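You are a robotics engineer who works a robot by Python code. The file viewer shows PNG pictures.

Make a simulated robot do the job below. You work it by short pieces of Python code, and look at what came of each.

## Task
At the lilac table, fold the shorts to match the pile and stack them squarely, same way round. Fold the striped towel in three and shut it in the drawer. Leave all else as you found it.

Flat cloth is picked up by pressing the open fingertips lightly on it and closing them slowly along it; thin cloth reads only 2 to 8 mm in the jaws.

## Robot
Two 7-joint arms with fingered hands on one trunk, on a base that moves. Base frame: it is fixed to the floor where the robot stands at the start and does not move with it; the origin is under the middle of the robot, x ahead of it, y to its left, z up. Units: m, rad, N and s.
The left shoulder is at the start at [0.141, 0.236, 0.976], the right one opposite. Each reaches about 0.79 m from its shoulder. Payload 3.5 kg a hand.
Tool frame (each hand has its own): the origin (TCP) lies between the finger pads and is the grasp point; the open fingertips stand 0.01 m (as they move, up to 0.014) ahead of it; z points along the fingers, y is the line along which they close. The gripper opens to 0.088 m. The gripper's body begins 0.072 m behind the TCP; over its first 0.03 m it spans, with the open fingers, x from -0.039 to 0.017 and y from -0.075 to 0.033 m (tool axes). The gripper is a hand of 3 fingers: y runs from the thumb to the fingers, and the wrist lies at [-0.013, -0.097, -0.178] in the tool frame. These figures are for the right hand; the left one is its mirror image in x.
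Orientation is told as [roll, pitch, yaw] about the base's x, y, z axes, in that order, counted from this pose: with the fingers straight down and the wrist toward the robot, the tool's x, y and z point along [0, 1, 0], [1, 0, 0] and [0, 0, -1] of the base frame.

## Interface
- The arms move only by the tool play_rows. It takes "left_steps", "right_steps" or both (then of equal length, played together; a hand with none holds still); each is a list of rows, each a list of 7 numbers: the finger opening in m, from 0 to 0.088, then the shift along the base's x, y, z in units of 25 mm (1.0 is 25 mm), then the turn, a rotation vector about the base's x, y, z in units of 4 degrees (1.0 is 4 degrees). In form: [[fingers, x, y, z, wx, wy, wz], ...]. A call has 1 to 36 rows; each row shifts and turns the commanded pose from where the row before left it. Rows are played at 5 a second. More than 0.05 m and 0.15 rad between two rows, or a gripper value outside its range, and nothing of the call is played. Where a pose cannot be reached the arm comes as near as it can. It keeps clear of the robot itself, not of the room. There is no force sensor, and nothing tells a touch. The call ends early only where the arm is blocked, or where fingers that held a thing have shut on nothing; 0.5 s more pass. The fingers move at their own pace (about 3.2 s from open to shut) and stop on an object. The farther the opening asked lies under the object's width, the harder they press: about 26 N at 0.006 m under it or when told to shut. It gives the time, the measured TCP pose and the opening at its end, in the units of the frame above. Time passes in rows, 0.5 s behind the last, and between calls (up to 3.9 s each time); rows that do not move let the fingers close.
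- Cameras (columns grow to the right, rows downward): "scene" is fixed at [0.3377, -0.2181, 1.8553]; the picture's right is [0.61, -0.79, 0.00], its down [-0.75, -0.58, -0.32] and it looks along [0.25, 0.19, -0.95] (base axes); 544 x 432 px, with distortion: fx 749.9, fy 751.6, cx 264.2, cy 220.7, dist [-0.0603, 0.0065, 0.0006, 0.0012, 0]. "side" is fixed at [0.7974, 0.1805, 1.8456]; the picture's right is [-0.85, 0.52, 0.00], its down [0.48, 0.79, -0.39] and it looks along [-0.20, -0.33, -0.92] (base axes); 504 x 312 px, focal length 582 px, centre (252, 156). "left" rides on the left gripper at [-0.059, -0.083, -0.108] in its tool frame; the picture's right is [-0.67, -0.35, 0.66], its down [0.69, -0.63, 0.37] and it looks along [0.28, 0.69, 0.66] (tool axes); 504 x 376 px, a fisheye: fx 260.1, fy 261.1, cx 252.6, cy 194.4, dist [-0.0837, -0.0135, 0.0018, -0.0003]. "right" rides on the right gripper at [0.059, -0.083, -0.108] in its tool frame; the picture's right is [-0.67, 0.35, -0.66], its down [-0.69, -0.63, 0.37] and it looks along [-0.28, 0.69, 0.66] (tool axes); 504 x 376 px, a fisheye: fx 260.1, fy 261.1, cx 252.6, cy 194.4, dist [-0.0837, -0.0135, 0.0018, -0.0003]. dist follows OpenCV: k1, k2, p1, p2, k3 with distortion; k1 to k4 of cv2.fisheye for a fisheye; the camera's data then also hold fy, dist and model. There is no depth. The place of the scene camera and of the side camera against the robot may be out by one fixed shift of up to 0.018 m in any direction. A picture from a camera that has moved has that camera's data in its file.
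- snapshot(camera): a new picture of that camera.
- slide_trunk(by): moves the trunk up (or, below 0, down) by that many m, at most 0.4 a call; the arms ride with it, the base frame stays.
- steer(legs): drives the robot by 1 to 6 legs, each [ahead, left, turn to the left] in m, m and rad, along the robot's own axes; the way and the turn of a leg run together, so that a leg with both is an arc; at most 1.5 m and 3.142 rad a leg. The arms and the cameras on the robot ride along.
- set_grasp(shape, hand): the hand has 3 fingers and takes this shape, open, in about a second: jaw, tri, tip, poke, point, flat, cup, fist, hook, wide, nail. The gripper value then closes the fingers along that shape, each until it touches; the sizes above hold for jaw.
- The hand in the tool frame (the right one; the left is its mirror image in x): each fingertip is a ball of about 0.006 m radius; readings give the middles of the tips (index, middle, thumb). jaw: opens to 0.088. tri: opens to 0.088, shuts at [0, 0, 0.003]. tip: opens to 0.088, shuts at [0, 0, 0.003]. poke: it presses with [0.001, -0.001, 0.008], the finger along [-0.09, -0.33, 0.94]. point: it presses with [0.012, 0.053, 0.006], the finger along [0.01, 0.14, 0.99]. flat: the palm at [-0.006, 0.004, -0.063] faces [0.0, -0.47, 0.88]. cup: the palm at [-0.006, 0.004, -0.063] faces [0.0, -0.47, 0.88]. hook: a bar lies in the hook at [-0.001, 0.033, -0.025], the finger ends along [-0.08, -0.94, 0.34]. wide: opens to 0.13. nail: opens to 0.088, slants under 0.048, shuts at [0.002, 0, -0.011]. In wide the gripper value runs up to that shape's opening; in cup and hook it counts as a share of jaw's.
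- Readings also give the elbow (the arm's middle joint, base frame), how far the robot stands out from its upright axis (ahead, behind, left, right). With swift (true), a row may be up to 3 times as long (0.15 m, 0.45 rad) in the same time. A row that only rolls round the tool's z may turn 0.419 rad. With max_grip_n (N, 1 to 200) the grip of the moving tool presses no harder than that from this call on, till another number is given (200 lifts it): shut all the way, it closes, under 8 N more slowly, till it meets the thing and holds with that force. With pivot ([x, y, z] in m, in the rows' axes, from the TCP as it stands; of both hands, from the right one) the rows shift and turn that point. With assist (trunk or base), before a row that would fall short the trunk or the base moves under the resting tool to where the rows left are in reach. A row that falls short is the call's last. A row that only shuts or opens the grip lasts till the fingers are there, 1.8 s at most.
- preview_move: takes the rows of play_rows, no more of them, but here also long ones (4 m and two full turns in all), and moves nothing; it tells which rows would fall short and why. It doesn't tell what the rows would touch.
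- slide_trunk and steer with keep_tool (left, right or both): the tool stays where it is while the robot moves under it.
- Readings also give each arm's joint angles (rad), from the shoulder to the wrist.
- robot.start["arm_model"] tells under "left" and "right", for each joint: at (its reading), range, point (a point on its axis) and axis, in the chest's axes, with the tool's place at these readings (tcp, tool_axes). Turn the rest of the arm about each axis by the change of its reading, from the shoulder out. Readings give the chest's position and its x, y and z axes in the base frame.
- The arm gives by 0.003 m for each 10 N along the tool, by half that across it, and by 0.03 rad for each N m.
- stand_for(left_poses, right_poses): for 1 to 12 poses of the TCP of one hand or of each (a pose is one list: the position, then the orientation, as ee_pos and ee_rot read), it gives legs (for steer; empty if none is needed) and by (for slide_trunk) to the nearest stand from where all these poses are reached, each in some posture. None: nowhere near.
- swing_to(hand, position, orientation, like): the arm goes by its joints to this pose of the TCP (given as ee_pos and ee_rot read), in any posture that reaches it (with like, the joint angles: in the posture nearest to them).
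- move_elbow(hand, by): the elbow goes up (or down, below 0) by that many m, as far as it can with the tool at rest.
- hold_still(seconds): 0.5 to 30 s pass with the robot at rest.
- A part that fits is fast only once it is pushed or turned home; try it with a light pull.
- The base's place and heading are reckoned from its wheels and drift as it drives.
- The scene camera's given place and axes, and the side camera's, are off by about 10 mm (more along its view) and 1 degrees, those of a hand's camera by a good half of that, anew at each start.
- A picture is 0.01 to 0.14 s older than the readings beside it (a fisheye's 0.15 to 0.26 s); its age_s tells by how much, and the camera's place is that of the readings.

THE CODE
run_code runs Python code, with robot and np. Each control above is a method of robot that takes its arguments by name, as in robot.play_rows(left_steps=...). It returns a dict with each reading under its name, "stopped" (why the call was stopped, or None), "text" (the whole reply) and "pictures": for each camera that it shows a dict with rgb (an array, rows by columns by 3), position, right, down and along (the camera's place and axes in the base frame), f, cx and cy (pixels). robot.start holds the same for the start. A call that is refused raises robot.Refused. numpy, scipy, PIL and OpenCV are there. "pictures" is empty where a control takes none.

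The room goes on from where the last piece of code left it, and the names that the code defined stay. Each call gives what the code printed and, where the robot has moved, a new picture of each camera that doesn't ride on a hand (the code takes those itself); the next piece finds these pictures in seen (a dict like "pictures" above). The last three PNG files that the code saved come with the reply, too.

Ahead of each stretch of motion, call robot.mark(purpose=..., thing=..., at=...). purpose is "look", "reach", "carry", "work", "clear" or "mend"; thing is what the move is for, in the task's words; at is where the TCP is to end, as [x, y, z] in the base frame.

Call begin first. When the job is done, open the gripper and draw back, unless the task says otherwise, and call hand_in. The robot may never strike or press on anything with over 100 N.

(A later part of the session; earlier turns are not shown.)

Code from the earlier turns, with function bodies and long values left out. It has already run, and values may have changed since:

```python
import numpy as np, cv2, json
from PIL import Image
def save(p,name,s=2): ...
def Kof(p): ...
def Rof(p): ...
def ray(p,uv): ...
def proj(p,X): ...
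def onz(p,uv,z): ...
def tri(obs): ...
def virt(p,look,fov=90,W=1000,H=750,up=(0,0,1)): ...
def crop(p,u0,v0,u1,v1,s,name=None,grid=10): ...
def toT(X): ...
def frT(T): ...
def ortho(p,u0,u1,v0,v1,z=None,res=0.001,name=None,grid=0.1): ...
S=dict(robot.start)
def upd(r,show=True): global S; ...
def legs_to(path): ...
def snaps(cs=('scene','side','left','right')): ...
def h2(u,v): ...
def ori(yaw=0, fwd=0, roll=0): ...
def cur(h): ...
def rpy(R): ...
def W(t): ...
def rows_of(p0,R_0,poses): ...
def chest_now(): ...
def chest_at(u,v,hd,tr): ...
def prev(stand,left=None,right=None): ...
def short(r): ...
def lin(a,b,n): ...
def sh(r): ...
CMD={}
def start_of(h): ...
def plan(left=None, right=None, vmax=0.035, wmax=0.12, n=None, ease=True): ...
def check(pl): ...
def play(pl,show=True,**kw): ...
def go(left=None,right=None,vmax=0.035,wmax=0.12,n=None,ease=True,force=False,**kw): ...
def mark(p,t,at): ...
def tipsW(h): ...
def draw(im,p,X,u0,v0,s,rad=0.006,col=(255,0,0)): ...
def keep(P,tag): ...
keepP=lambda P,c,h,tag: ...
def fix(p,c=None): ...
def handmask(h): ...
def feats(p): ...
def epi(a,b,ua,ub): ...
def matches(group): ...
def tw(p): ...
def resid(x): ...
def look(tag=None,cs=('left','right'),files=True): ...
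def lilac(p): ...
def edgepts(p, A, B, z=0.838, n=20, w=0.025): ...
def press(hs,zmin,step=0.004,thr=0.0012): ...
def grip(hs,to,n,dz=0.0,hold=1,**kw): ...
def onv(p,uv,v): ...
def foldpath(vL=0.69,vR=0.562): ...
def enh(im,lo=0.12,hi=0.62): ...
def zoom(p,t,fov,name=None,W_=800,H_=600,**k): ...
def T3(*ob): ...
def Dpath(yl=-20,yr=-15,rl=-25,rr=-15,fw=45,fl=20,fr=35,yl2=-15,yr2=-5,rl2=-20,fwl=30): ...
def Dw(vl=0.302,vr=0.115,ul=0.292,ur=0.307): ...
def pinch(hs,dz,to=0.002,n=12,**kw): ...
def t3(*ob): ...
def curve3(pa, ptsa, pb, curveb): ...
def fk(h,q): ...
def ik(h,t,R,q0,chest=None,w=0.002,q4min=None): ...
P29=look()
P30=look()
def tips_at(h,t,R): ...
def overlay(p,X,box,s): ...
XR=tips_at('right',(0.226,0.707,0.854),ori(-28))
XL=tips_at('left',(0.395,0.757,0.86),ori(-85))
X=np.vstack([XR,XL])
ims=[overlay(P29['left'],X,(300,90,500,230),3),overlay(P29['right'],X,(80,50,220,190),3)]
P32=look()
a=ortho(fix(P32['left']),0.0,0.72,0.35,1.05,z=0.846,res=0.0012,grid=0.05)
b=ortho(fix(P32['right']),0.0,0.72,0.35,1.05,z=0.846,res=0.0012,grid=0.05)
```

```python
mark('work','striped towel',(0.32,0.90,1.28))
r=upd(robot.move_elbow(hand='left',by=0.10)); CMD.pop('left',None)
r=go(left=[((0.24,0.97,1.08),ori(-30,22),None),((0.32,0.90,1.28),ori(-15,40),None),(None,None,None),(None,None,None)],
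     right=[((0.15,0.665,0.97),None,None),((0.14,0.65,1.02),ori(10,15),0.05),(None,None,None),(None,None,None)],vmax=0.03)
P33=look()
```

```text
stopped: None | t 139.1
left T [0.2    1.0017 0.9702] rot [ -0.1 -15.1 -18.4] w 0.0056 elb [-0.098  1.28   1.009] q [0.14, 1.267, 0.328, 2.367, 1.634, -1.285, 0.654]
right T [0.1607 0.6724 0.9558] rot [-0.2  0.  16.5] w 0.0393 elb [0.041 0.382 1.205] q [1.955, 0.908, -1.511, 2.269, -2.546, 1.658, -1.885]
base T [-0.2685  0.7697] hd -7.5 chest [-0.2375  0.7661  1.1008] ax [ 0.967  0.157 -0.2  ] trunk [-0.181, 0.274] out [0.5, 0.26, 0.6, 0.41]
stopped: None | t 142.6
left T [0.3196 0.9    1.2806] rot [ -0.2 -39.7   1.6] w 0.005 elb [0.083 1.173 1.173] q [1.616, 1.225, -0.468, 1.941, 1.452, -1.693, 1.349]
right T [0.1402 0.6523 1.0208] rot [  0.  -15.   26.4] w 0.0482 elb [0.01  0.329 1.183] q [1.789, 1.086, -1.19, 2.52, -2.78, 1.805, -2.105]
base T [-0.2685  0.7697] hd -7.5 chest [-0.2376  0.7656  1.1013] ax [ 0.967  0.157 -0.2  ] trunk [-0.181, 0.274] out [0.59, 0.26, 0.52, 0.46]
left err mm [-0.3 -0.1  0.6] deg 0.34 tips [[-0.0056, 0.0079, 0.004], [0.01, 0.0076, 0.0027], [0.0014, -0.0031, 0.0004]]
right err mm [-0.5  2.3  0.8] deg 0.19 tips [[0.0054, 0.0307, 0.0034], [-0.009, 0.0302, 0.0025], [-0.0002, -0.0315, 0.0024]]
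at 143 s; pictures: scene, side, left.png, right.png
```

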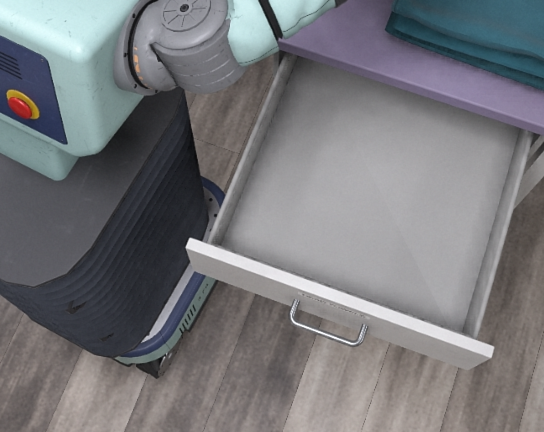

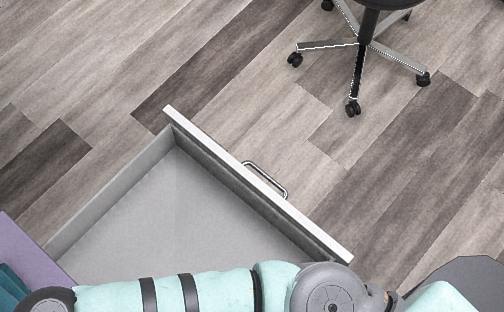

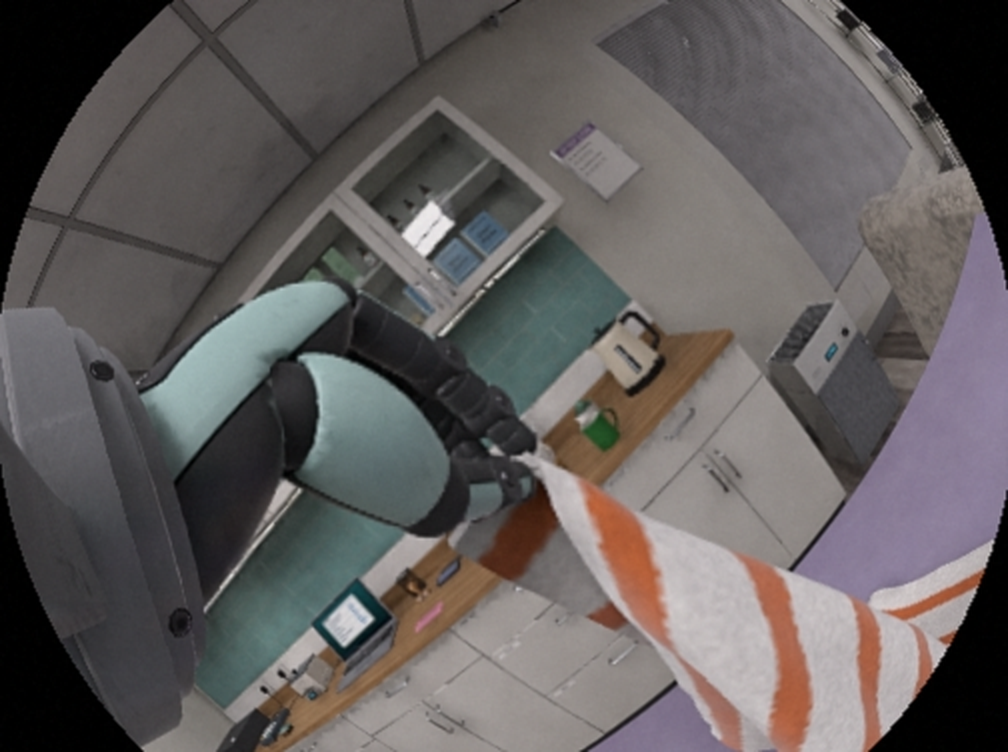

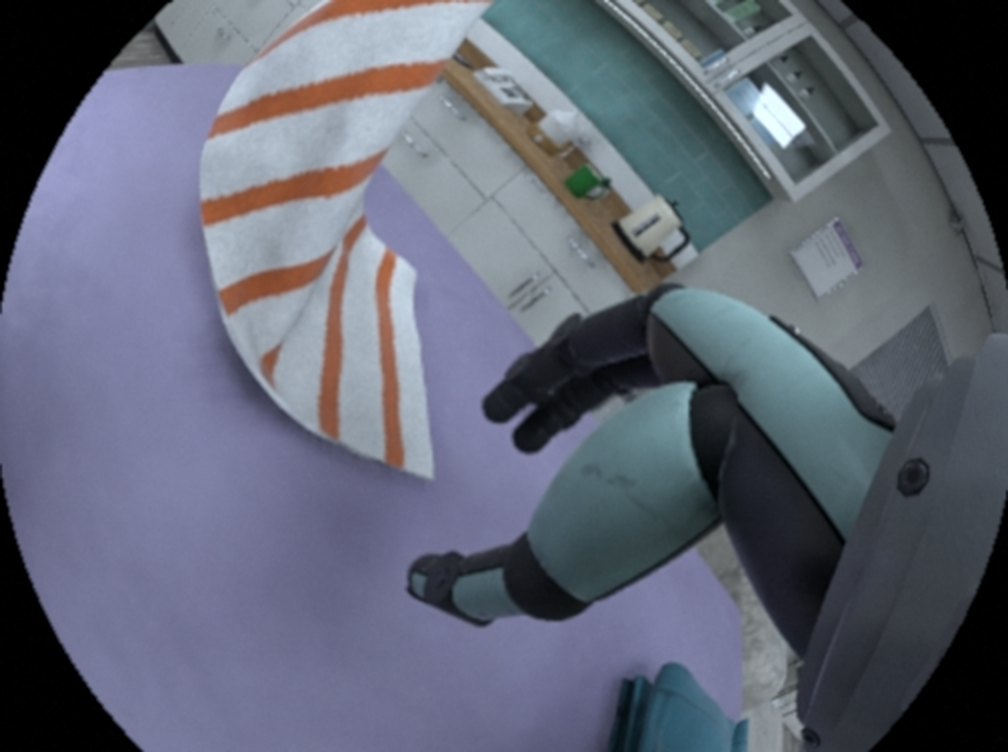

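```python
print(toT(onz(fix(P33['right']),[h2(433,479),h2(416,271)],0.845)))
ortho(fix(P33['right']),0.1,0.72,0.45,1.1,z=0.845,res=0.0008,grid=0.05,name='a.png')
for st in [None,(-0.268,0.77,-20,0.1)]:
    ch=None if st is None else chest_at(*st)
    for h,t,y in(('left',(0.50,0.83,0.85),-40),('left',(0.47,0.86,0.85),-35),('right',(0.36,0.66,0.85),-35)):
        q,e,pts=ik(h,t,ori(y),np.array(S[h+'_joint angles']),ch); print(st,h,t,q.round(2),round(e,4),pts[3].round(2))
```

```text
[[0.3331 0.6147 0.845 ]
 [0.5425 0.7723 0.845 ]]
None left (0.5, 0.83, 0.85) [ 1.54  0.35 -0.55  0.22  1.47 -1.08 -0.29] 0.0048 [0.15 0.95 1.06]
None left (0.47, 0.86, 0.85) [ 1.3   0.59 -0.66  0.85  1.42 -1.21  0.19] 0.0001 [0.13 1.04 1.01]
None right (0.36, 0.66, 0.85) [ 1.62  0.41 -1.36  1.17 -2.83  1.75 -2.02] 0.0001 [0.09 0.49 1.07]
(-0.268, 0.77, -20, 0.1) left (0.5, 0.83, 0.85) [ 1.15  0.87 -0.54  1.06  1.5  -1.27  0.23] 0.0001 [0.18 1.04 1.  ]
(-0.268, 0.77, -20, 0.1) left (0.47, 0.86, 0.85) [ 1.03  1.02 -0.56  1.32  1.48 -1.25  0.45] 0.0001 [0.16 1.09 1.  ]
(-0.268, 0.77, -20, 0.1) right (0.36, 0.66, 0.85) [ 1.75  0.04 -1.32  0.8  -2.8   1.63 -2.16] 0.0001 [0.05 0.53 1.06]
at 143 s; pictures: a.png
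```

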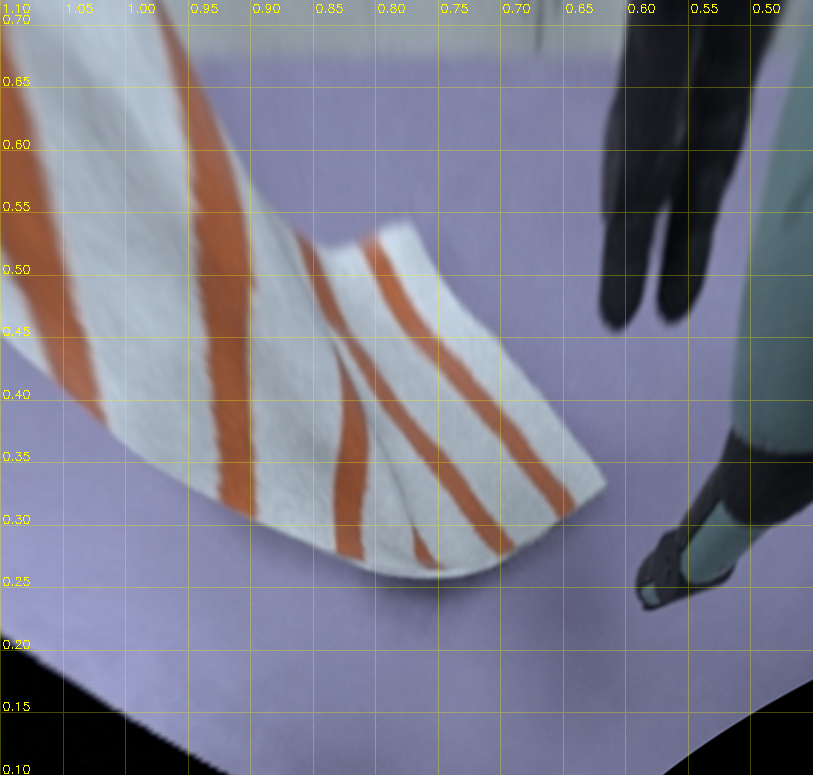

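```python
Lw=[((0.22,0.93,1.275),ori(-18,25),None),((0.16,1.02,1.14),ori(-22,12),None),((0.13,1.10,0.95),ori(-25,5),None)]
print(check(plan(left=Lw)))
q=np.array(S['left_joint angles'])
for t,R,_ in Lw:
    q,e,pts=ik('left',t,R,q); print(q.round(2),round(e,4),pts[3].round(2))
mark('carry','striped towel',(0.13,1.10,0.95))
r=go(left=Lw,vmax=0.03)
P34=look()
```

```text
{}
[ 1.77  1.46 -0.51  2.04  2.02 -1.89  1.46] 0.0 [0.03 1.21 1.21]
[ 1.77  2.14 -0.99  2.35  2.17 -1.21  0.88] 0.0001 [-0.15  1.27  1.21]
[ 1.61  2.37 -1.67  2.47  1.75 -0.6   0.32] 0.0001 [-0.22  1.27  1.21]
stopped: None | t 150.0
left T [0.13   1.1    0.9494] rot [ 0.  -4.9 -8.4] w 0.005 elb [-0.209  1.254  1.244] q [1.288, 2.386, -1.431, 2.477, 1.794, -0.429, 0.241]
right T [0.1408 0.6529 1.0206] rot [  0.  -15.   26.4] w 0.0482 elb [0.01  0.329 1.182] q [1.784, 1.084, -1.194, 2.515, -2.782, 1.798, -2.105]
base T [-0.2685  0.7697] hd -7.5 chest [-0.2386  0.7662  1.1019] ax [ 0.968  0.157 -0.198] trunk [-0.181, 0.274] out [0.47, 0.26, 0.56, 0.46]
left err mm [-0.   0.  -0.6] deg 0.08 tips [[-0.0059, 0.0071, 0.0028], [0.0086, 0.0082, 0.0025], [0.0012, -0.0043, 0.0008]]
at 150 s; pictures: scene, side, left.png, right.png
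```

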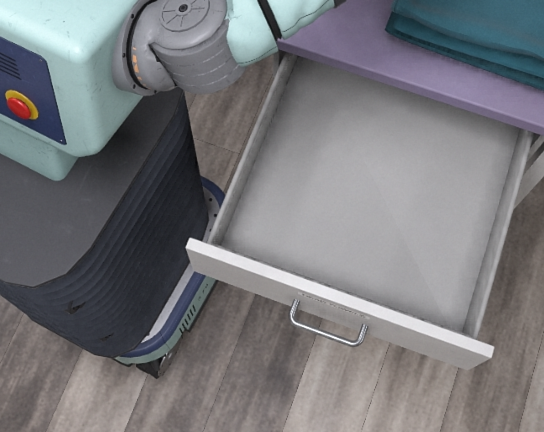

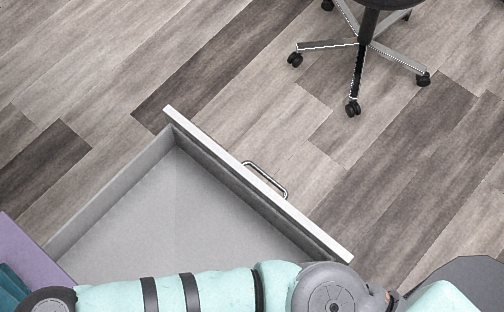

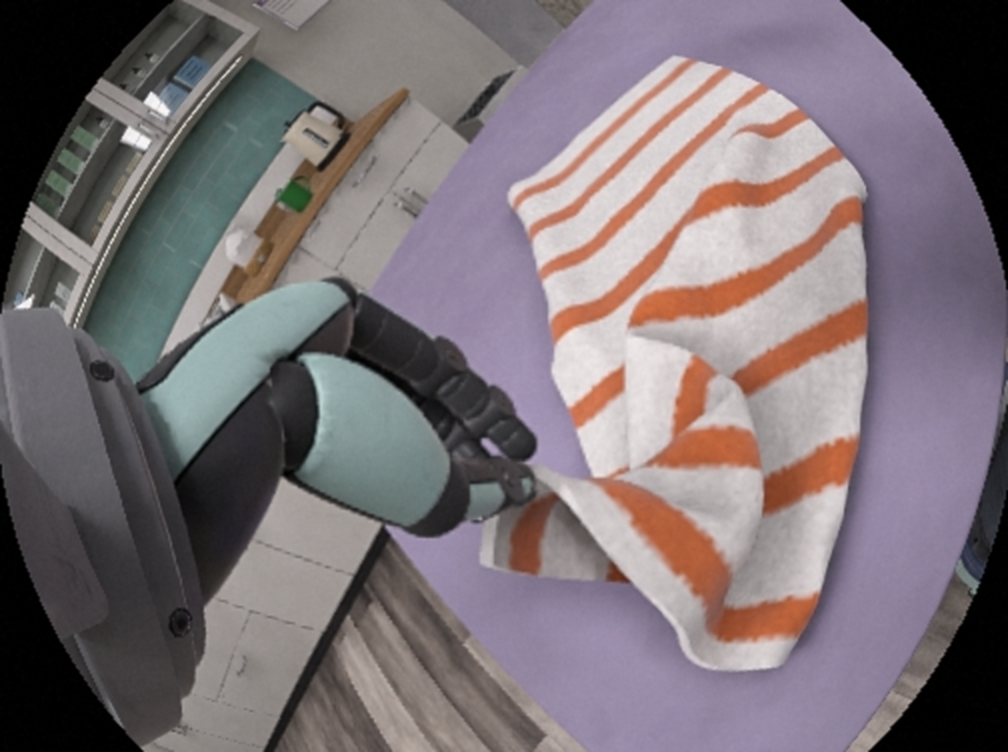

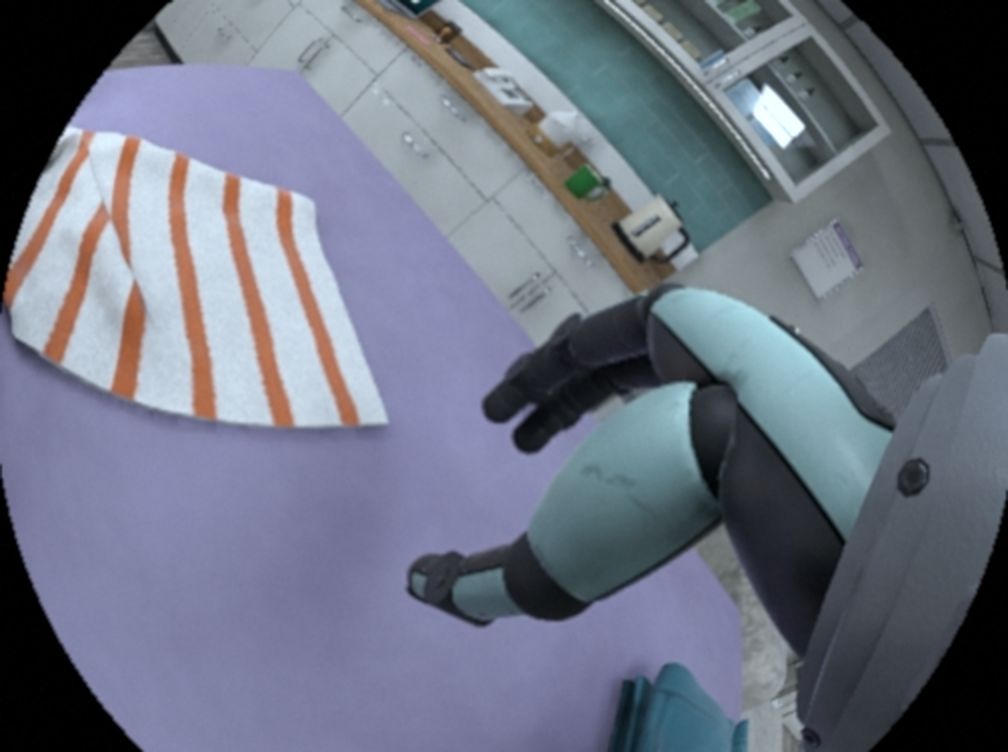

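```python
l,rr=P34['left'],P34['right']
Cc,_=T3((l,(674,55)),(rr,(388,425))); Dc,_=T3((l,(509,189)),(rr,(315,203))); print(Cc,Dc,toT(onz(fix(rr),[h2(388,425),h2(315,203)],0.845)),np.linalg.norm(Cc-Dc))
e=(Dc-Cc)[:2]; e/=np.linalg.norm(e); ax=np.array([e[1],-e[0]]); ang=np.degrees(np.arctan2(ax[1],ax[0])); print(ang)
pL=Dc[:2]-e*0.022-ax*0.016; pR=Cc[:2]+e*0.022-ax*0.016; print(pL,pR)
Lw=[((0.15,1.10,1.0),None,0.04),((0.30,1.0,1.0),ori(-35),0.045),((*pL,0.92),ori(ang),0.045),(None,None,None)]
Rw=[((0.16,0.655,1.01),ori(5,12),None),((0.24,0.68,0.97),ori(-20,4),0.045),((*pR,0.92),ori(ang+5),0.045),(None,None,None)]
print(check(plan(Lw+[((*pL,0.85),None,None)],Rw+[((*pR,0.85),None,None)])))
```

```text
[0.3441 0.6693 0.8349] [0.4515 0.8864 0.8493] [[0.3354 0.6702 0.845 ]
 [0.4651 0.8923 0.845 ]] 0.24264074266289243
-26.321735998529416
[0.4274 0.8738] [0.3395 0.6961]
{}
at 150 s; pictures: scene, side
```

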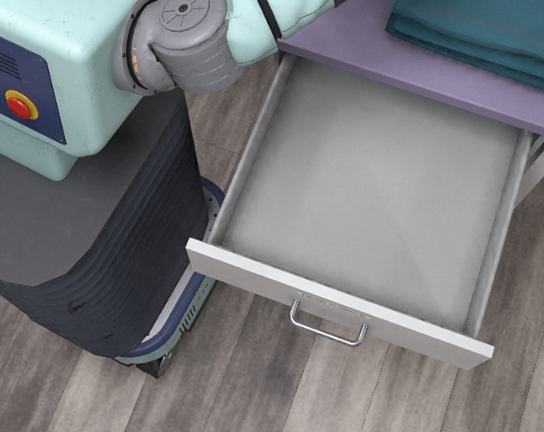

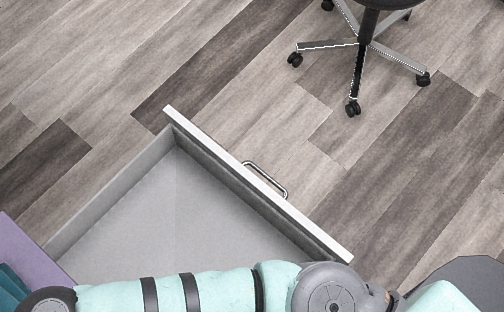

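```python
mark('clear','striped towel',(0.15,1.10,1.0))
r=grip(['left'],0.035,4,hold=1,show=False)
mark('reach','striped towel',(*pL,0.92))
r=go(Lw,Rw)
P35=look()
a=ortho(fix(P35['left']),0.15,0.55,0.58,1.0,z=0.845,res=0.0007,grid=0.02); b=ortho(fix(P35['right']),0.15,0.55,0.58,1.0,z=0.845,res=0.0007,grid=0.02)
Image.fromarray(np.hstack([a,b])).save('a.png')
```

```text
stopped: None | t 155.5
left T [0.4277 0.8737 0.9195] rot [ -0.1   0.2 -10. ] w 0.0436 elb [0.125 1.117 1.107] q [1.525, 0.976, -1.203, 1.342, 1.616, -1.117, 0.738]
right T [0.3396 0.6993 0.9205] rot [ 0.  -0.1 -4.7] w 0.0455 elb [0.088 0.484 1.153] q [1.873, 0.503, -1.534, 1.381, -2.527, 1.62, -2.004]
base T [-0.2685  0.7697] hd -7.5 chest [-0.2362  0.7659  1.1013] ax [ 0.967  0.157 -0.201] trunk [-0.181, 0.274] out [0.74, 0.26, 0.46, 0.31]
left err mm [ 0.3  0.  -0.5] deg 0.37 tips [[-0.0044, 0.0277, 0.003], [0.0094, 0.0284, 0.0034], [0.0004, -0.0295, 0.0028]]
right err mm [-0.8  3.1  0.5] deg 0.12 tips [[0.005, 0.0288, 0.0032], [-0.0086, 0.029, 0.0024], [0.0001, -0.0295, 0.0021]]
at 156 s; pictures: scene, side, left.png, right.png, a.png
```

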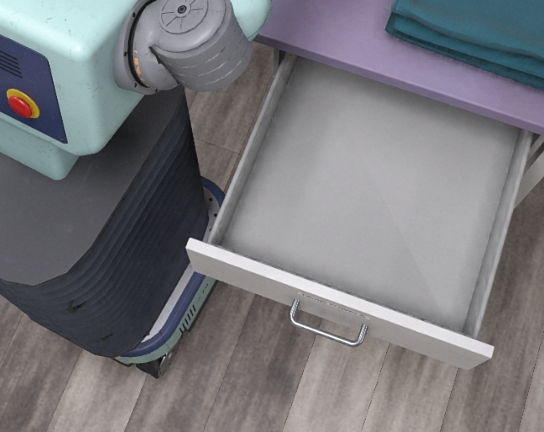

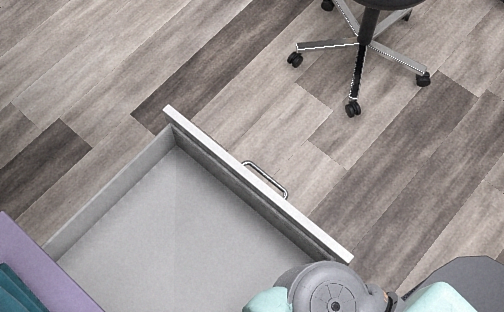

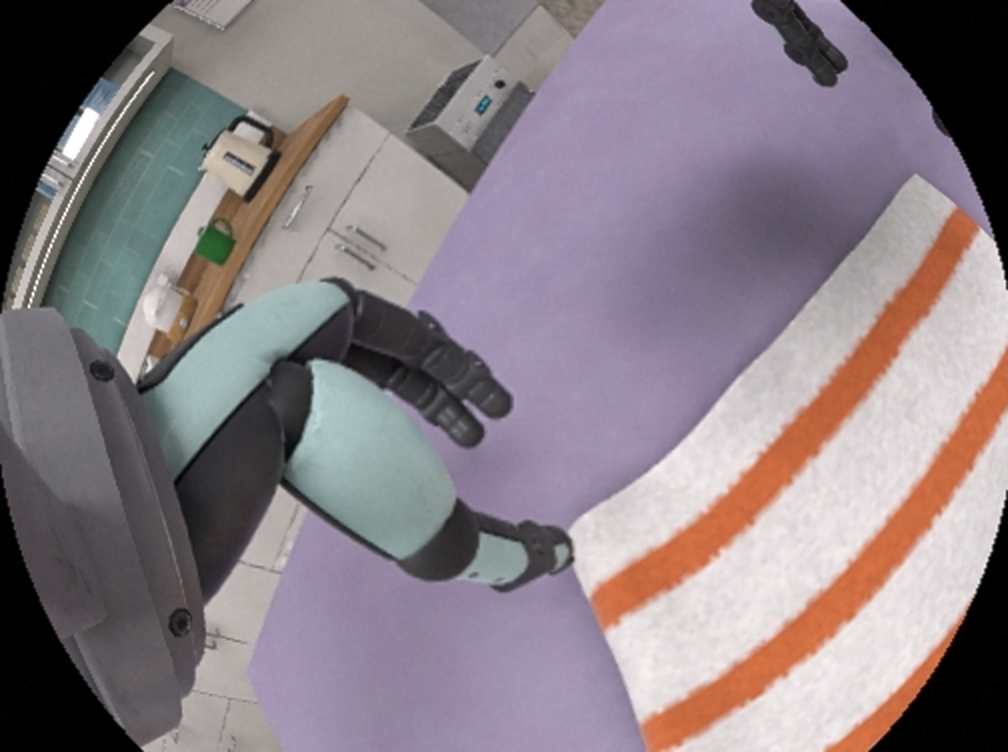

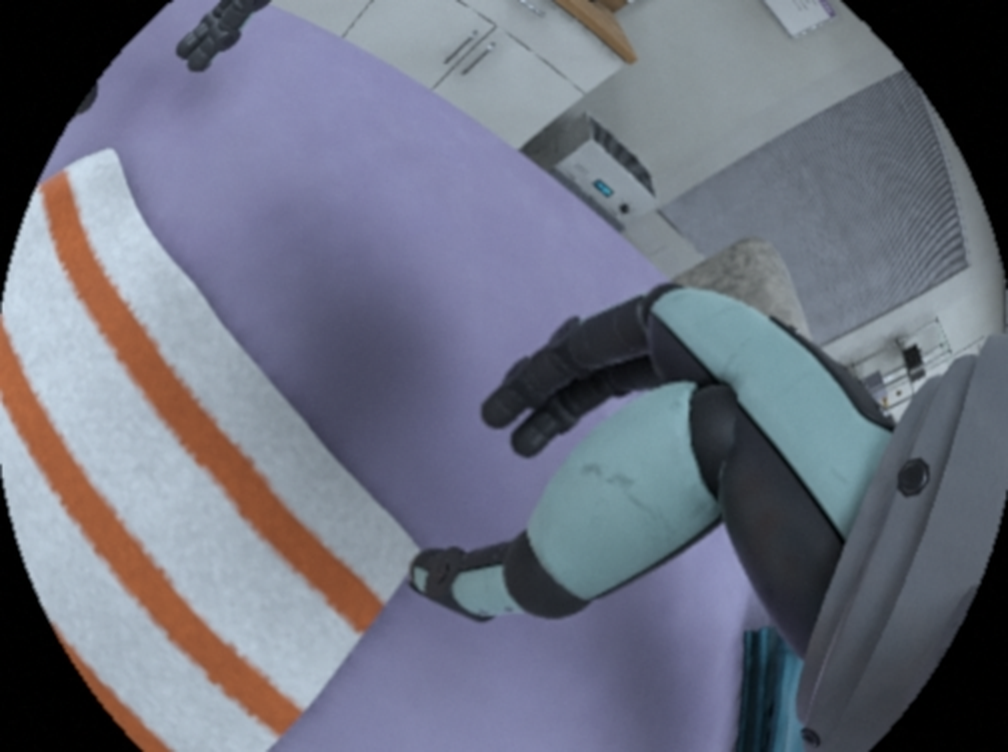

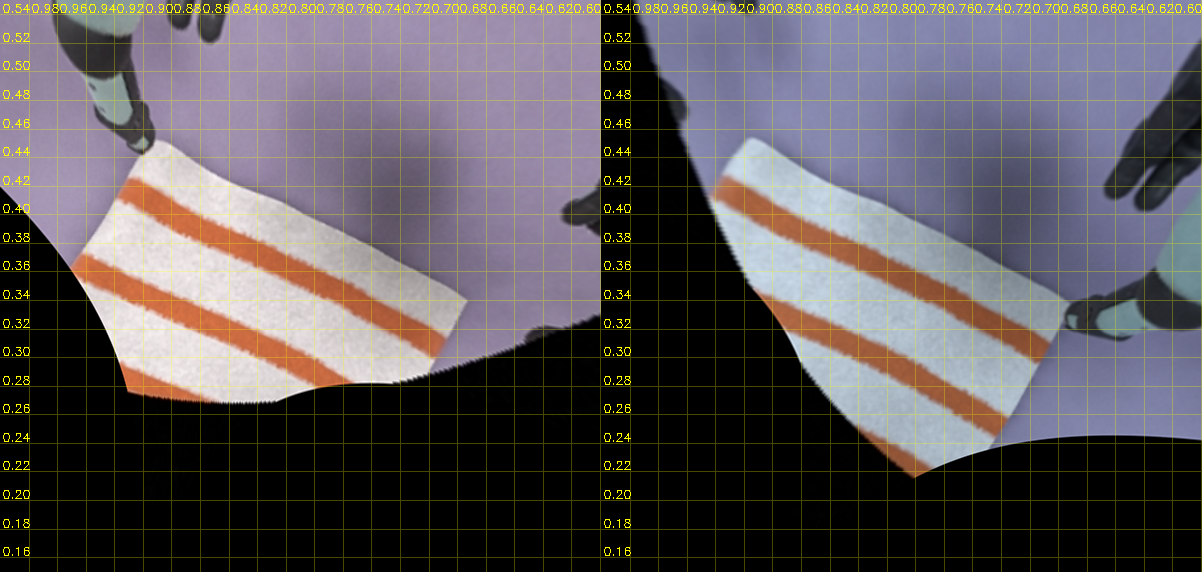

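```python
Cc=np.array([0.339,0.673]); Dc=np.array([0.450,0.893]); e=(Dc-Cc)/np.linalg.norm(Dc-Cc); ax=np.array([e[1],-e[0]])
pL=Dc-e*0.022-ax*0.014; pR=Cc+e*0.022-ax*0.011-np.array([-0.001,0.003]); print(pL,pR)
mark('reach','striped towel',(*pL,0.849))
r=go(left=[((*pL,0.87),ori(-27),0.042),((*pL,0.8495),None,None)],right=[((*pR,0.87),ori(-25),0.042),((*pR,0.849),None,None)],vmax=0.018)
mark('work','striped towel',(*pL,0.849))
r=grip(['left','right'],0.0,9,max_grip_n=10)
P36=look()
```

```text
[0.4276 0.8797] [0.3401 0.6946]
stopped: None | t 157.2
left T [0.4263 0.8796 0.8532] rot [  0.    0.4 -10.6] w 0.0422 elb [0.123 1.114 1.072] q [1.41, 0.929, -1.216, 1.293, 1.51, -0.986, 0.679]
right T [0.3396 0.6978 0.8519] rot [-0.2  0.1 -8.3] w 0.0419 elb [0.092 0.501 1.121] q [1.798, 0.419, -1.642, 1.297, -2.536, 1.522, -1.852]
base T [-0.2685  0.7697] hd -7.5 chest [-0.2387  0.7657  1.1022] ax [ 0.968  0.157 -0.198] trunk [-0.181, 0.274] out [0.74, 0.26, 0.46, 0.3]
left err mm [-1.2 -0.5  3.7] deg 0.45 tips [[-0.0045, 0.0269, 0.0029], [0.0103, 0.0269, 0.0034], [0.0012, -0.0266, 0.0023]]
right err mm [-1.4  2.9  2.9] deg 0.23 tips [[0.0054, 0.0273, 0.0021], [-0.008, 0.0272, 0.0028], [-0.0005, -0.027, 0.002]]
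stopped: None | t 160.6
left T [0.4264 0.8794 0.8528] rot [ -0.1   0.2 -10.6] w 0.0106 elb [0.124 1.115 1.072] q [1.408, 0.93, -1.216, 1.297, 1.504, -0.981, 0.682]
right T [0.3398 0.6974 0.8512] rot [-0.2  0.  -8.2] w 0.0106 elb [0.093 0.499 1.121] q [1.798, 0.421, -1.644, 1.3, -2.539, 1.52, -1.85]
base T [-0.2685  0.7697] hd -7.5 chest [-0.2384  0.7658  1.102 ] ax [ 0.968  0.157 -0.198] trunk [-0.181, 0.274] out [0.72, 0.26, 0.46, 0.3]
left err mm [-1.1 -0.6  3.3] deg 0.32 tips [[-0.0048, 0.0083, 0.003], [0.0109, 0.0089, 0.0017], [-0.0002, -0.0078, 0.0012]]
right err mm [-1.1  2.6  2.2] deg 0.31 tips [[0.0044, 0.0086, 0.0029], [-0.0094, 0.0091, 0.0015], [0.0004, -0.0055, 0.0009]]
at 161 s; pictures: scene, side, left.png, right.png
```

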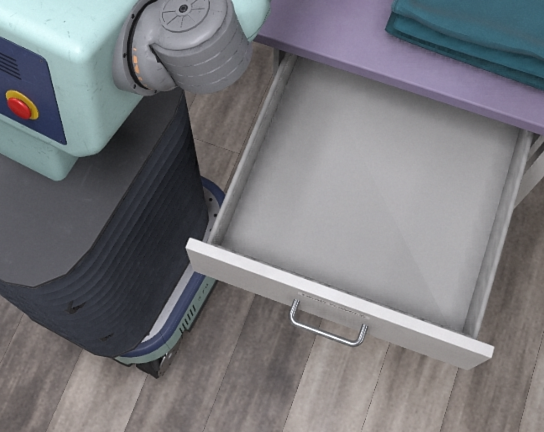

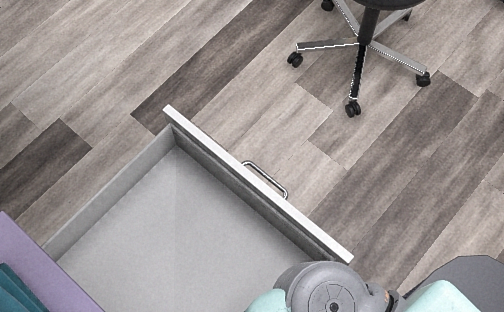

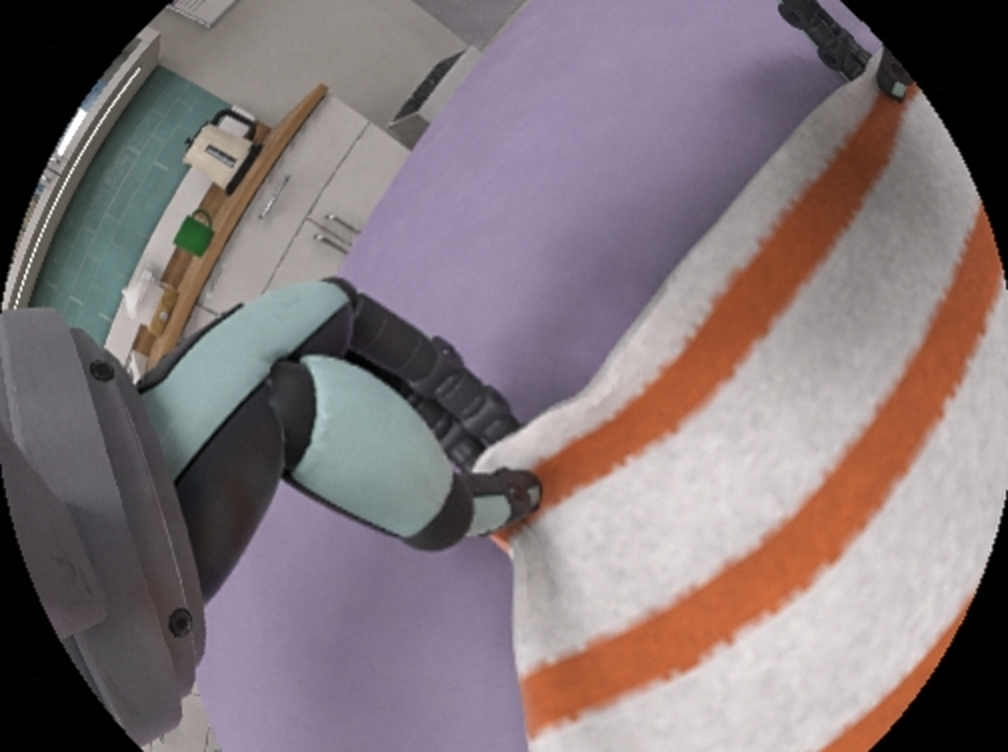

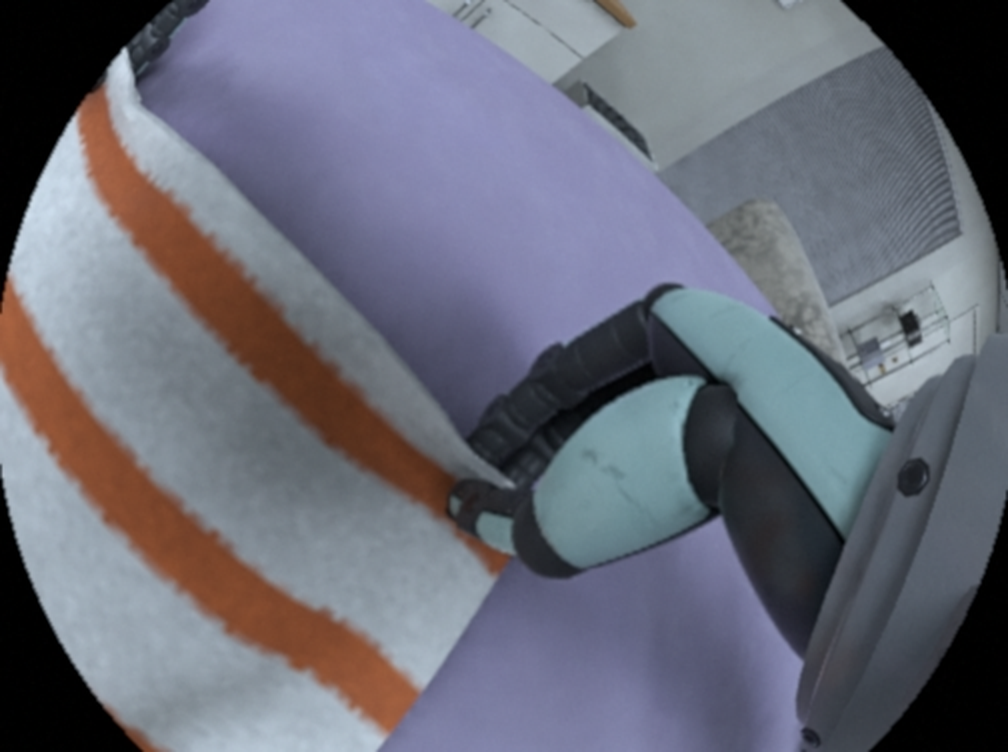

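```python
def two(pts,w=0.203):
    Lw=[];Rw=[]
    for u,v,z,ang,f in pts:
        e=np.array([-np.sin(np.radians(ang)),np.cos(np.radians(ang))])*w/2
        Lw.append(((u+e[0],v+e[1],z),ori(ang,f),None)); Rw.append(((u-e[0],v-e[1],z),ori(ang,f),None))
    return Lw,Rw
up=[(0.375,0.79,0.92,-24,3),(0.35,0.80,1.12,-14,12),(0.34,0.79,1.39,-4,24)]
lay=[(0.46,0.79,1.37,-4,48),(0.42,0.79,1.30,-4,42),(0.28,0.79,1.15,-4,20),(0.14,0.79,1.02,-4,0),(0.22,0.79,0.97,-4,0),(0.27,0.79,0.865,-4,0)]
print(check(plan(*two(up))))
Lw,Rw=two(up+lay); print(sh(prev(None,[w[:2] for w in Lw],[w[:2] for w in Rw])))
for h,ws in(('left',Lw),('right',Rw)):
    q=np.array(S[h+'_joint angles'])
    for t,R,_ in ws:
        q,e,pts=ik(h,t,R,q); print(h,np.round(t,2),q.round(2),round(e,4),pts[3].round(2))
```

```text
{}
OK
left [0.42 0.88 0.92] [ 1.48  1.03 -1.2   1.44  1.5  -1.07  0.85] 0.0 [0.12 1.13 1.1 ]
left [0.37 0.9  1.12] [ 1.81  1.25 -1.14  1.69  1.66 -1.42  1.23] 0.0 [0.08 1.16 1.2 ]
left [0.35 0.89 1.39] [ 2.36  1.03 -1.12  1.16  1.83 -1.84  1.25] 0.0 [0.06 1.08 1.31]
left [0.47 0.89 1.37] [ 2.14  1.02 -1.17  1.16  1.17 -1.15  1.16] 0.0 [0.09 1.09 1.27]
left [0.43 0.89 1.3 ] [ 2.07  1.16 -1.2   1.51  1.23 -1.31  1.39] 0.0 [0.08 1.13 1.25]
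left [0.29 0.89 1.15] [ 2.09  1.39 -1.35  2.11  1.63 -1.61  1.8 ] 0.0 [0.04 1.18 1.25]
left [0.15 0.89 1.02] [ 1.27  1.07 -0.5   2.48  2.34 -2.69  2.59] 0.004 [0.09 1.17 1.08]
left [0.23 0.89 0.97] [ 0.95  0.73 -0.31  2.26  1.96 -2.83  2.22] 0.0001 [0.08 1.12 0.96]
left [0.28 0.89 0.86] [ 0.78  0.71 -0.43  2.05  1.19 -2.09  1.57] 0.0001 [0.04 1.13 0.92]
right [0.33 0.7  0.92] [ 1.92  0.49 -1.63  1.4  -2.51  1.6  -1.89] 0.0 [0.09 0.49 1.16]
right [0.33 0.7  1.12] [ 2.23  0.66 -1.53  1.47 -2.39  1.66 -2.18] 0.0 [0.05 0.48 1.27]
right [0.33 0.69 1.39] [ 2.55  0.54 -1.39  0.74 -2.21  1.62 -2.9 ] 0.0001 [-0.01  0.54  1.35]
right [0.45 0.69 1.37] [ 2.35  0.44 -1.37  0.64 -2.49  1.04 -2.5 ] 0.0 [0.04 0.55 1.29]
right [0.41 0.69 1.3 ] [ 2.31  0.65 -1.45  1.16 -2.58  1.25 -2.29] 0.0 [0.04 0.48 1.29]
right [0.27 0.69 1.15] [ 2.29  0.87 -1.51  1.84 -2.45  1.59 -2.09] 0.0 [0.01 0.42 1.29]
right [0.13 0.69 1.02] [ 2.17  0.9  -1.49  2.27 -2.33  1.71 -1.83] 0.0 [0.02 0.4  1.26]
right [0.21 0.69 0.97] [ 2.03  0.81 -1.58  2.02 -2.43  1.55 -1.91] 0.0 [0.05 0.41 1.22]
right [0.26 0.69 0.86] [ 1.82  0.67 -1.67  1.79 -2.6   1.38 -1.86] 0.0 [0.07 0.43 1.15]
at 161 s; pictures: scene, side
```

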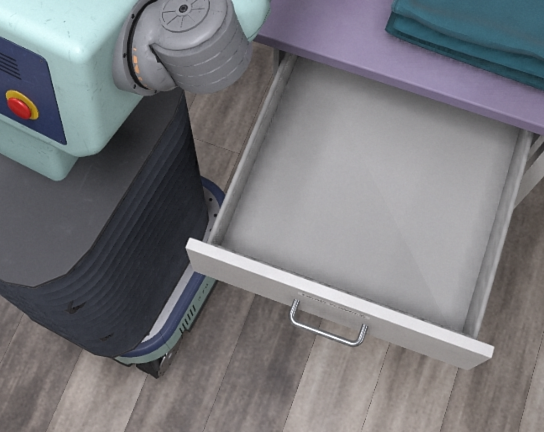

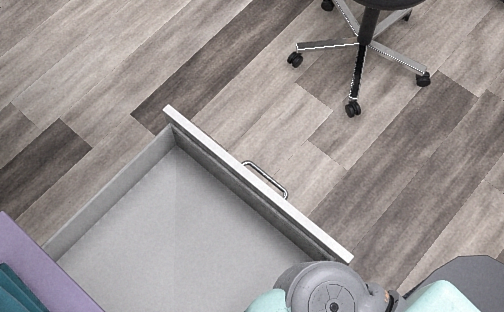

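```python
up=[(0.375,0.79,0.92,-24,3),(0.35,0.79,1.12,-14,12),(0.34,0.77,1.39,-4,24),(0.34,0.77,1.39,-4,24)]
mark('work','striped towel',(0.347,0.87,1.39))
r=go(*two(up),vmax=0.035)
P37=look()
```

```text
stopped: None | t 165.4
left T [0.3474 0.8712 1.3898] rot [ -0.1 -23.9  12.3] w 0.0053 elb [0.066 1.066 1.316] q [2.363, 0.986, -1.098, 1.154, 1.822, -1.881, 1.297]
right T [0.3333 0.671  1.3902] rot [  0.  -24.1  12.4] w 0.0092 elb [-0.013  0.515  1.353] q [2.583, 0.618, -1.464, 0.824, -2.133, 1.595, -2.869]
base T [-0.2685  0.7697] hd -7.5 chest [-0.237   0.7656  1.1017] ax [ 0.967  0.157 -0.2  ] trunk [-0.181, 0.274] out [0.64, 0.26, 0.41, 0.3]
left err mm [ 0.3  0.  -0.2] deg 0.36 tips [[-0.0043, 0.0064, 0.0045], [0.009, 0.008, 0.0034], [0.0009, -0.0068, 0.0006]]
right err mm [-0.3  2.2  0.2] deg 0.25 tips [[0.0046, 0.0089, 0.0025], [-0.0095, 0.0084, 0.0018], [0.002, -0.0046, 0.001]]
at 165 s; pictures: scene, side, left.png, right.png
```

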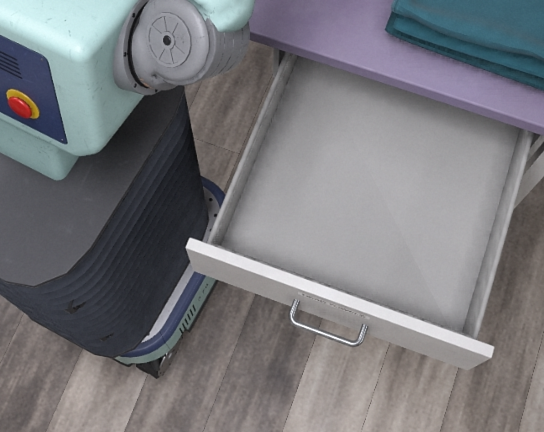

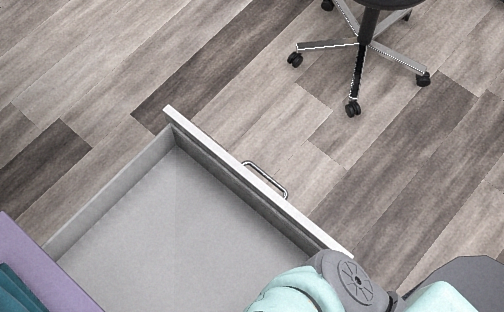

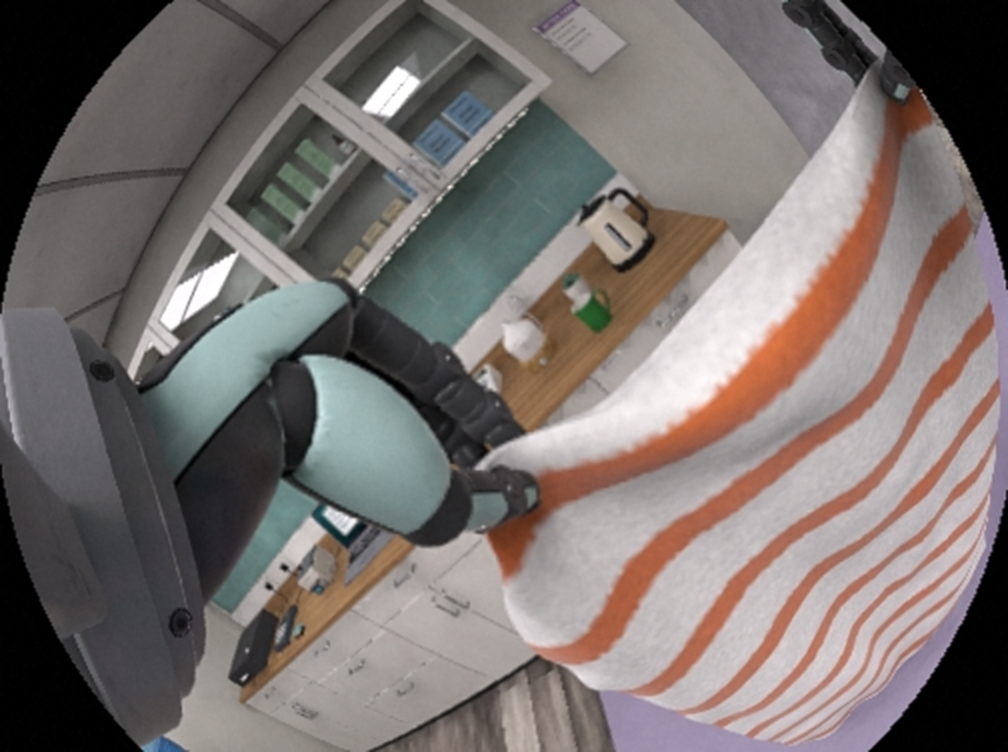

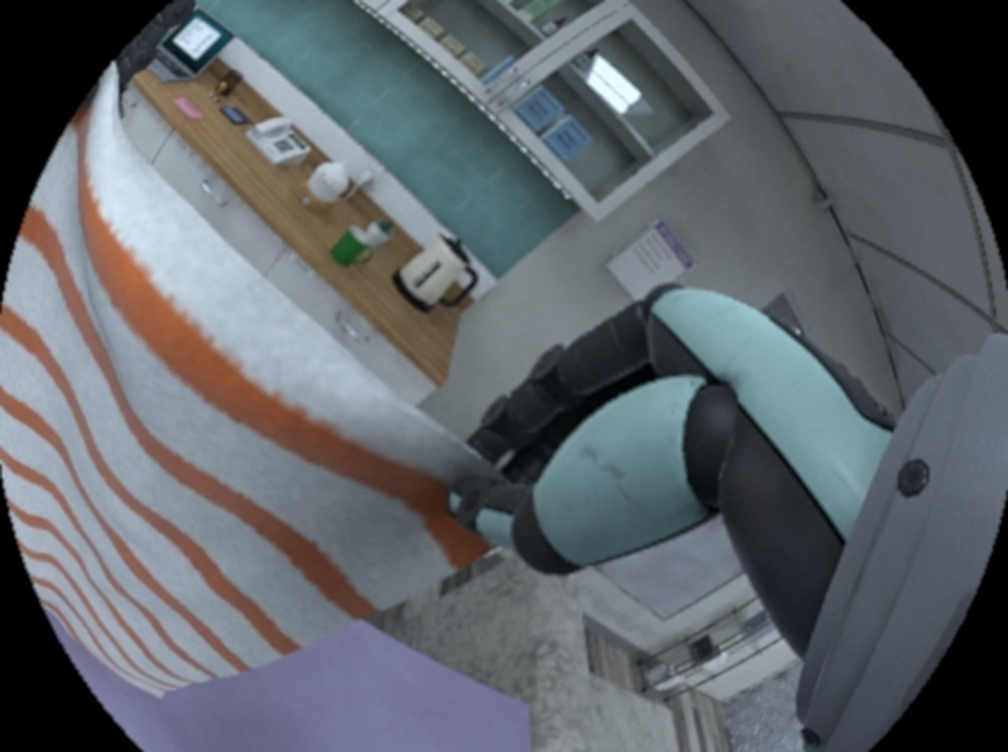

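```python
def wall(p,u,v0,v1,z0,z1,res=0.0008):
    zs=np.arange(z1,z0,-res); vs=np.arange(v1,v0,-res); VV,ZZ=np.meshgrid(vs,zs)
    uv=proj(fix(p),frT(np.c_[u+(VV.ravel()-0.77)*0.07,VV.ravel(),ZZ.ravel()])).reshape(len(zs),len(vs),2).astype(np.float32)
    im=cv2.remap(np.asarray(p['rgb']).astype(np.uint8),uv[...,0],uv[...,1],cv2.INTER_CUBIC)
    for z in np.arange(np.ceil(z0*20)/20,z1,0.05):
        y=int((z1-z)/res); cv2.line(im,(0,y),(30,y),(255,255,0),1); cv2.putText(im,'%.2f'%z,(2,y-2),0,0.4,(255,255,0),1)
    return im
Image.fromarray(np.hstack([wall(P37['left'],0.33,0.55,1.0,0.75,1.44),wall(P37['right'],0.33,0.55,1.0,0.75,1.44)])).save('a.png')
Image.fromarray(np.hstack([crop(P37['left'],340,230,504,376,4),crop(P37['right'],0,230,130,376,4)])).save('b.png')
```

```text
at 165 s; pictures: a.png, b.png
```

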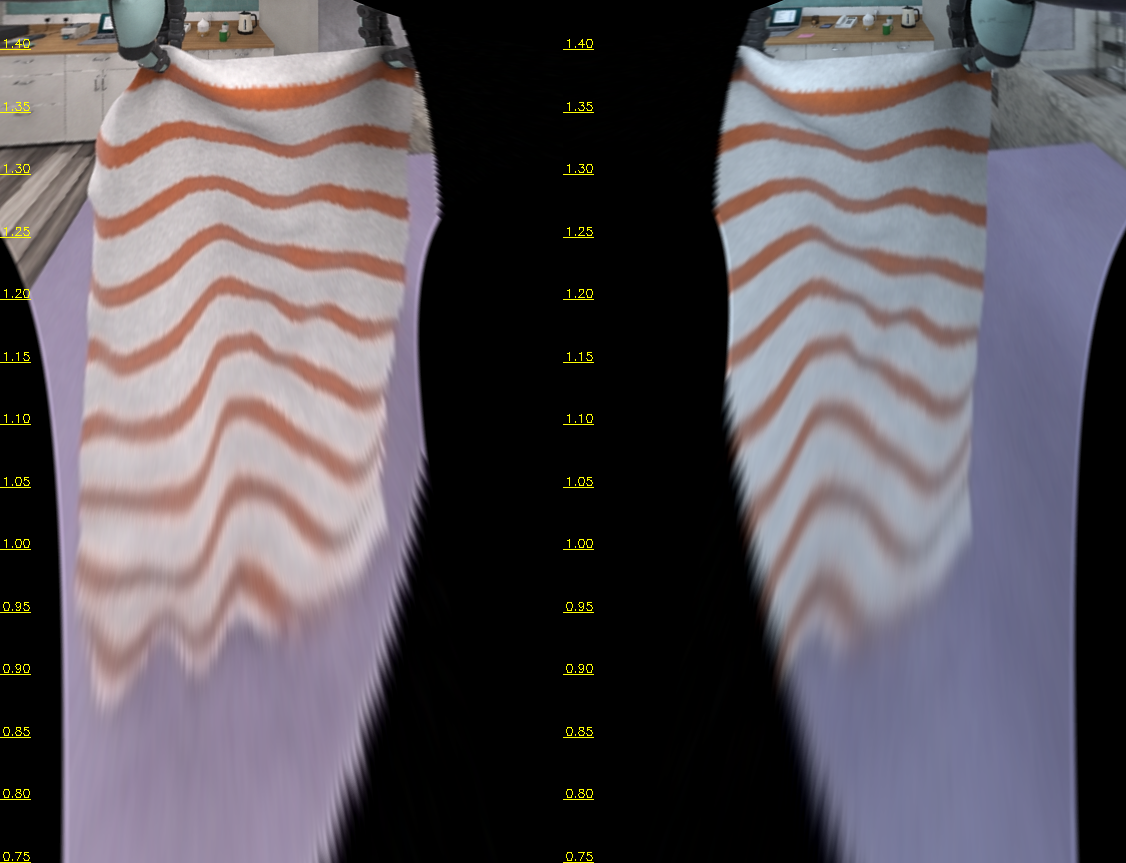

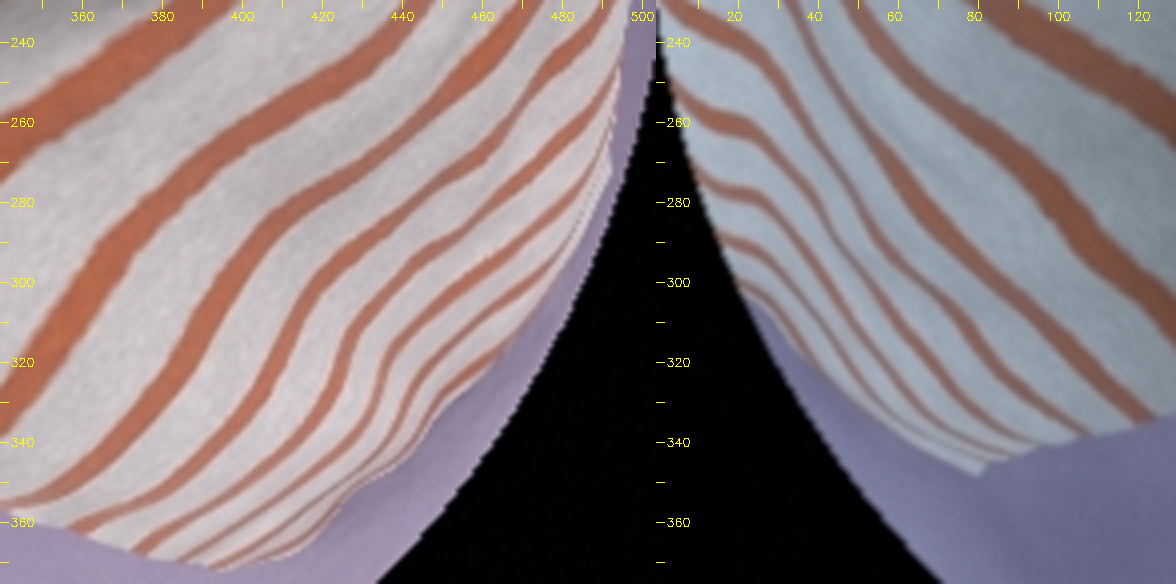

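```python
lay=[(0.43,0.765,1.385,-4,42),(0.475,0.765,1.345,-4,48),(0.44,0.765,1.295,-4,42),(0.30,0.765,1.155,-4,22),(0.17,0.765,1.025,-4,3),(0.17,0.765,1.025,-4,3)]
mark('work','striped towel',(0.177,0.866,1.025))
r=go(*two(lay),vmax=0.022)
P38=look()
a=ortho(fix(P38['left']),0.1,0.6,0.55,1.0,z=0.846,res=0.0008,grid=0.05); b=ortho(fix(P38['right']),0.1,0.6,0.55,1.0,z=0.846,res=0.0008,grid=0.05)
Image.fromarray(np.hstack([a,b])).save('a.png')
```

```text
stopped: None | t 172.1
left T [0.1775 0.866  1.0244] rot [-0.2 -3.  12.5] w 0.0043 elb [0.063 1.173 1.227] q [1.97, 1.332, -1.363, 2.449, 1.799, -1.766, 2.211]
right T [0.163  0.6654 1.0251] rot [ 0.  -2.9 12.8] w 0.0092 elb [0.013 0.382 1.264] q [2.171, 0.976, -1.527, 2.255, -2.367, 1.653, -1.88]
base T [-0.2685  0.7697] hd -7.5 chest [-0.2377  0.7655  1.1021] ax [ 0.967  0.157 -0.199] trunk [-0.181, 0.274] out [0.48, 0.26, 0.51, 0.41]
left err mm [ 0.5 -0.1 -0.6] deg 0.26 tips [[-0.0041, 0.0056, 0.0038], [0.0089, 0.0066, 0.0031], [0.0015, -0.0088, 0.0018]]
right err mm [-0.4  1.6  0.1] deg 0.19 tips [[0.0051, 0.0077, 0.0018], [-0.0097, 0.0081, 0.0022], [0.0021, -0.0072, 0.0009]]
at 172 s; pictures: scene, side, left.png, right.png, a.png
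```

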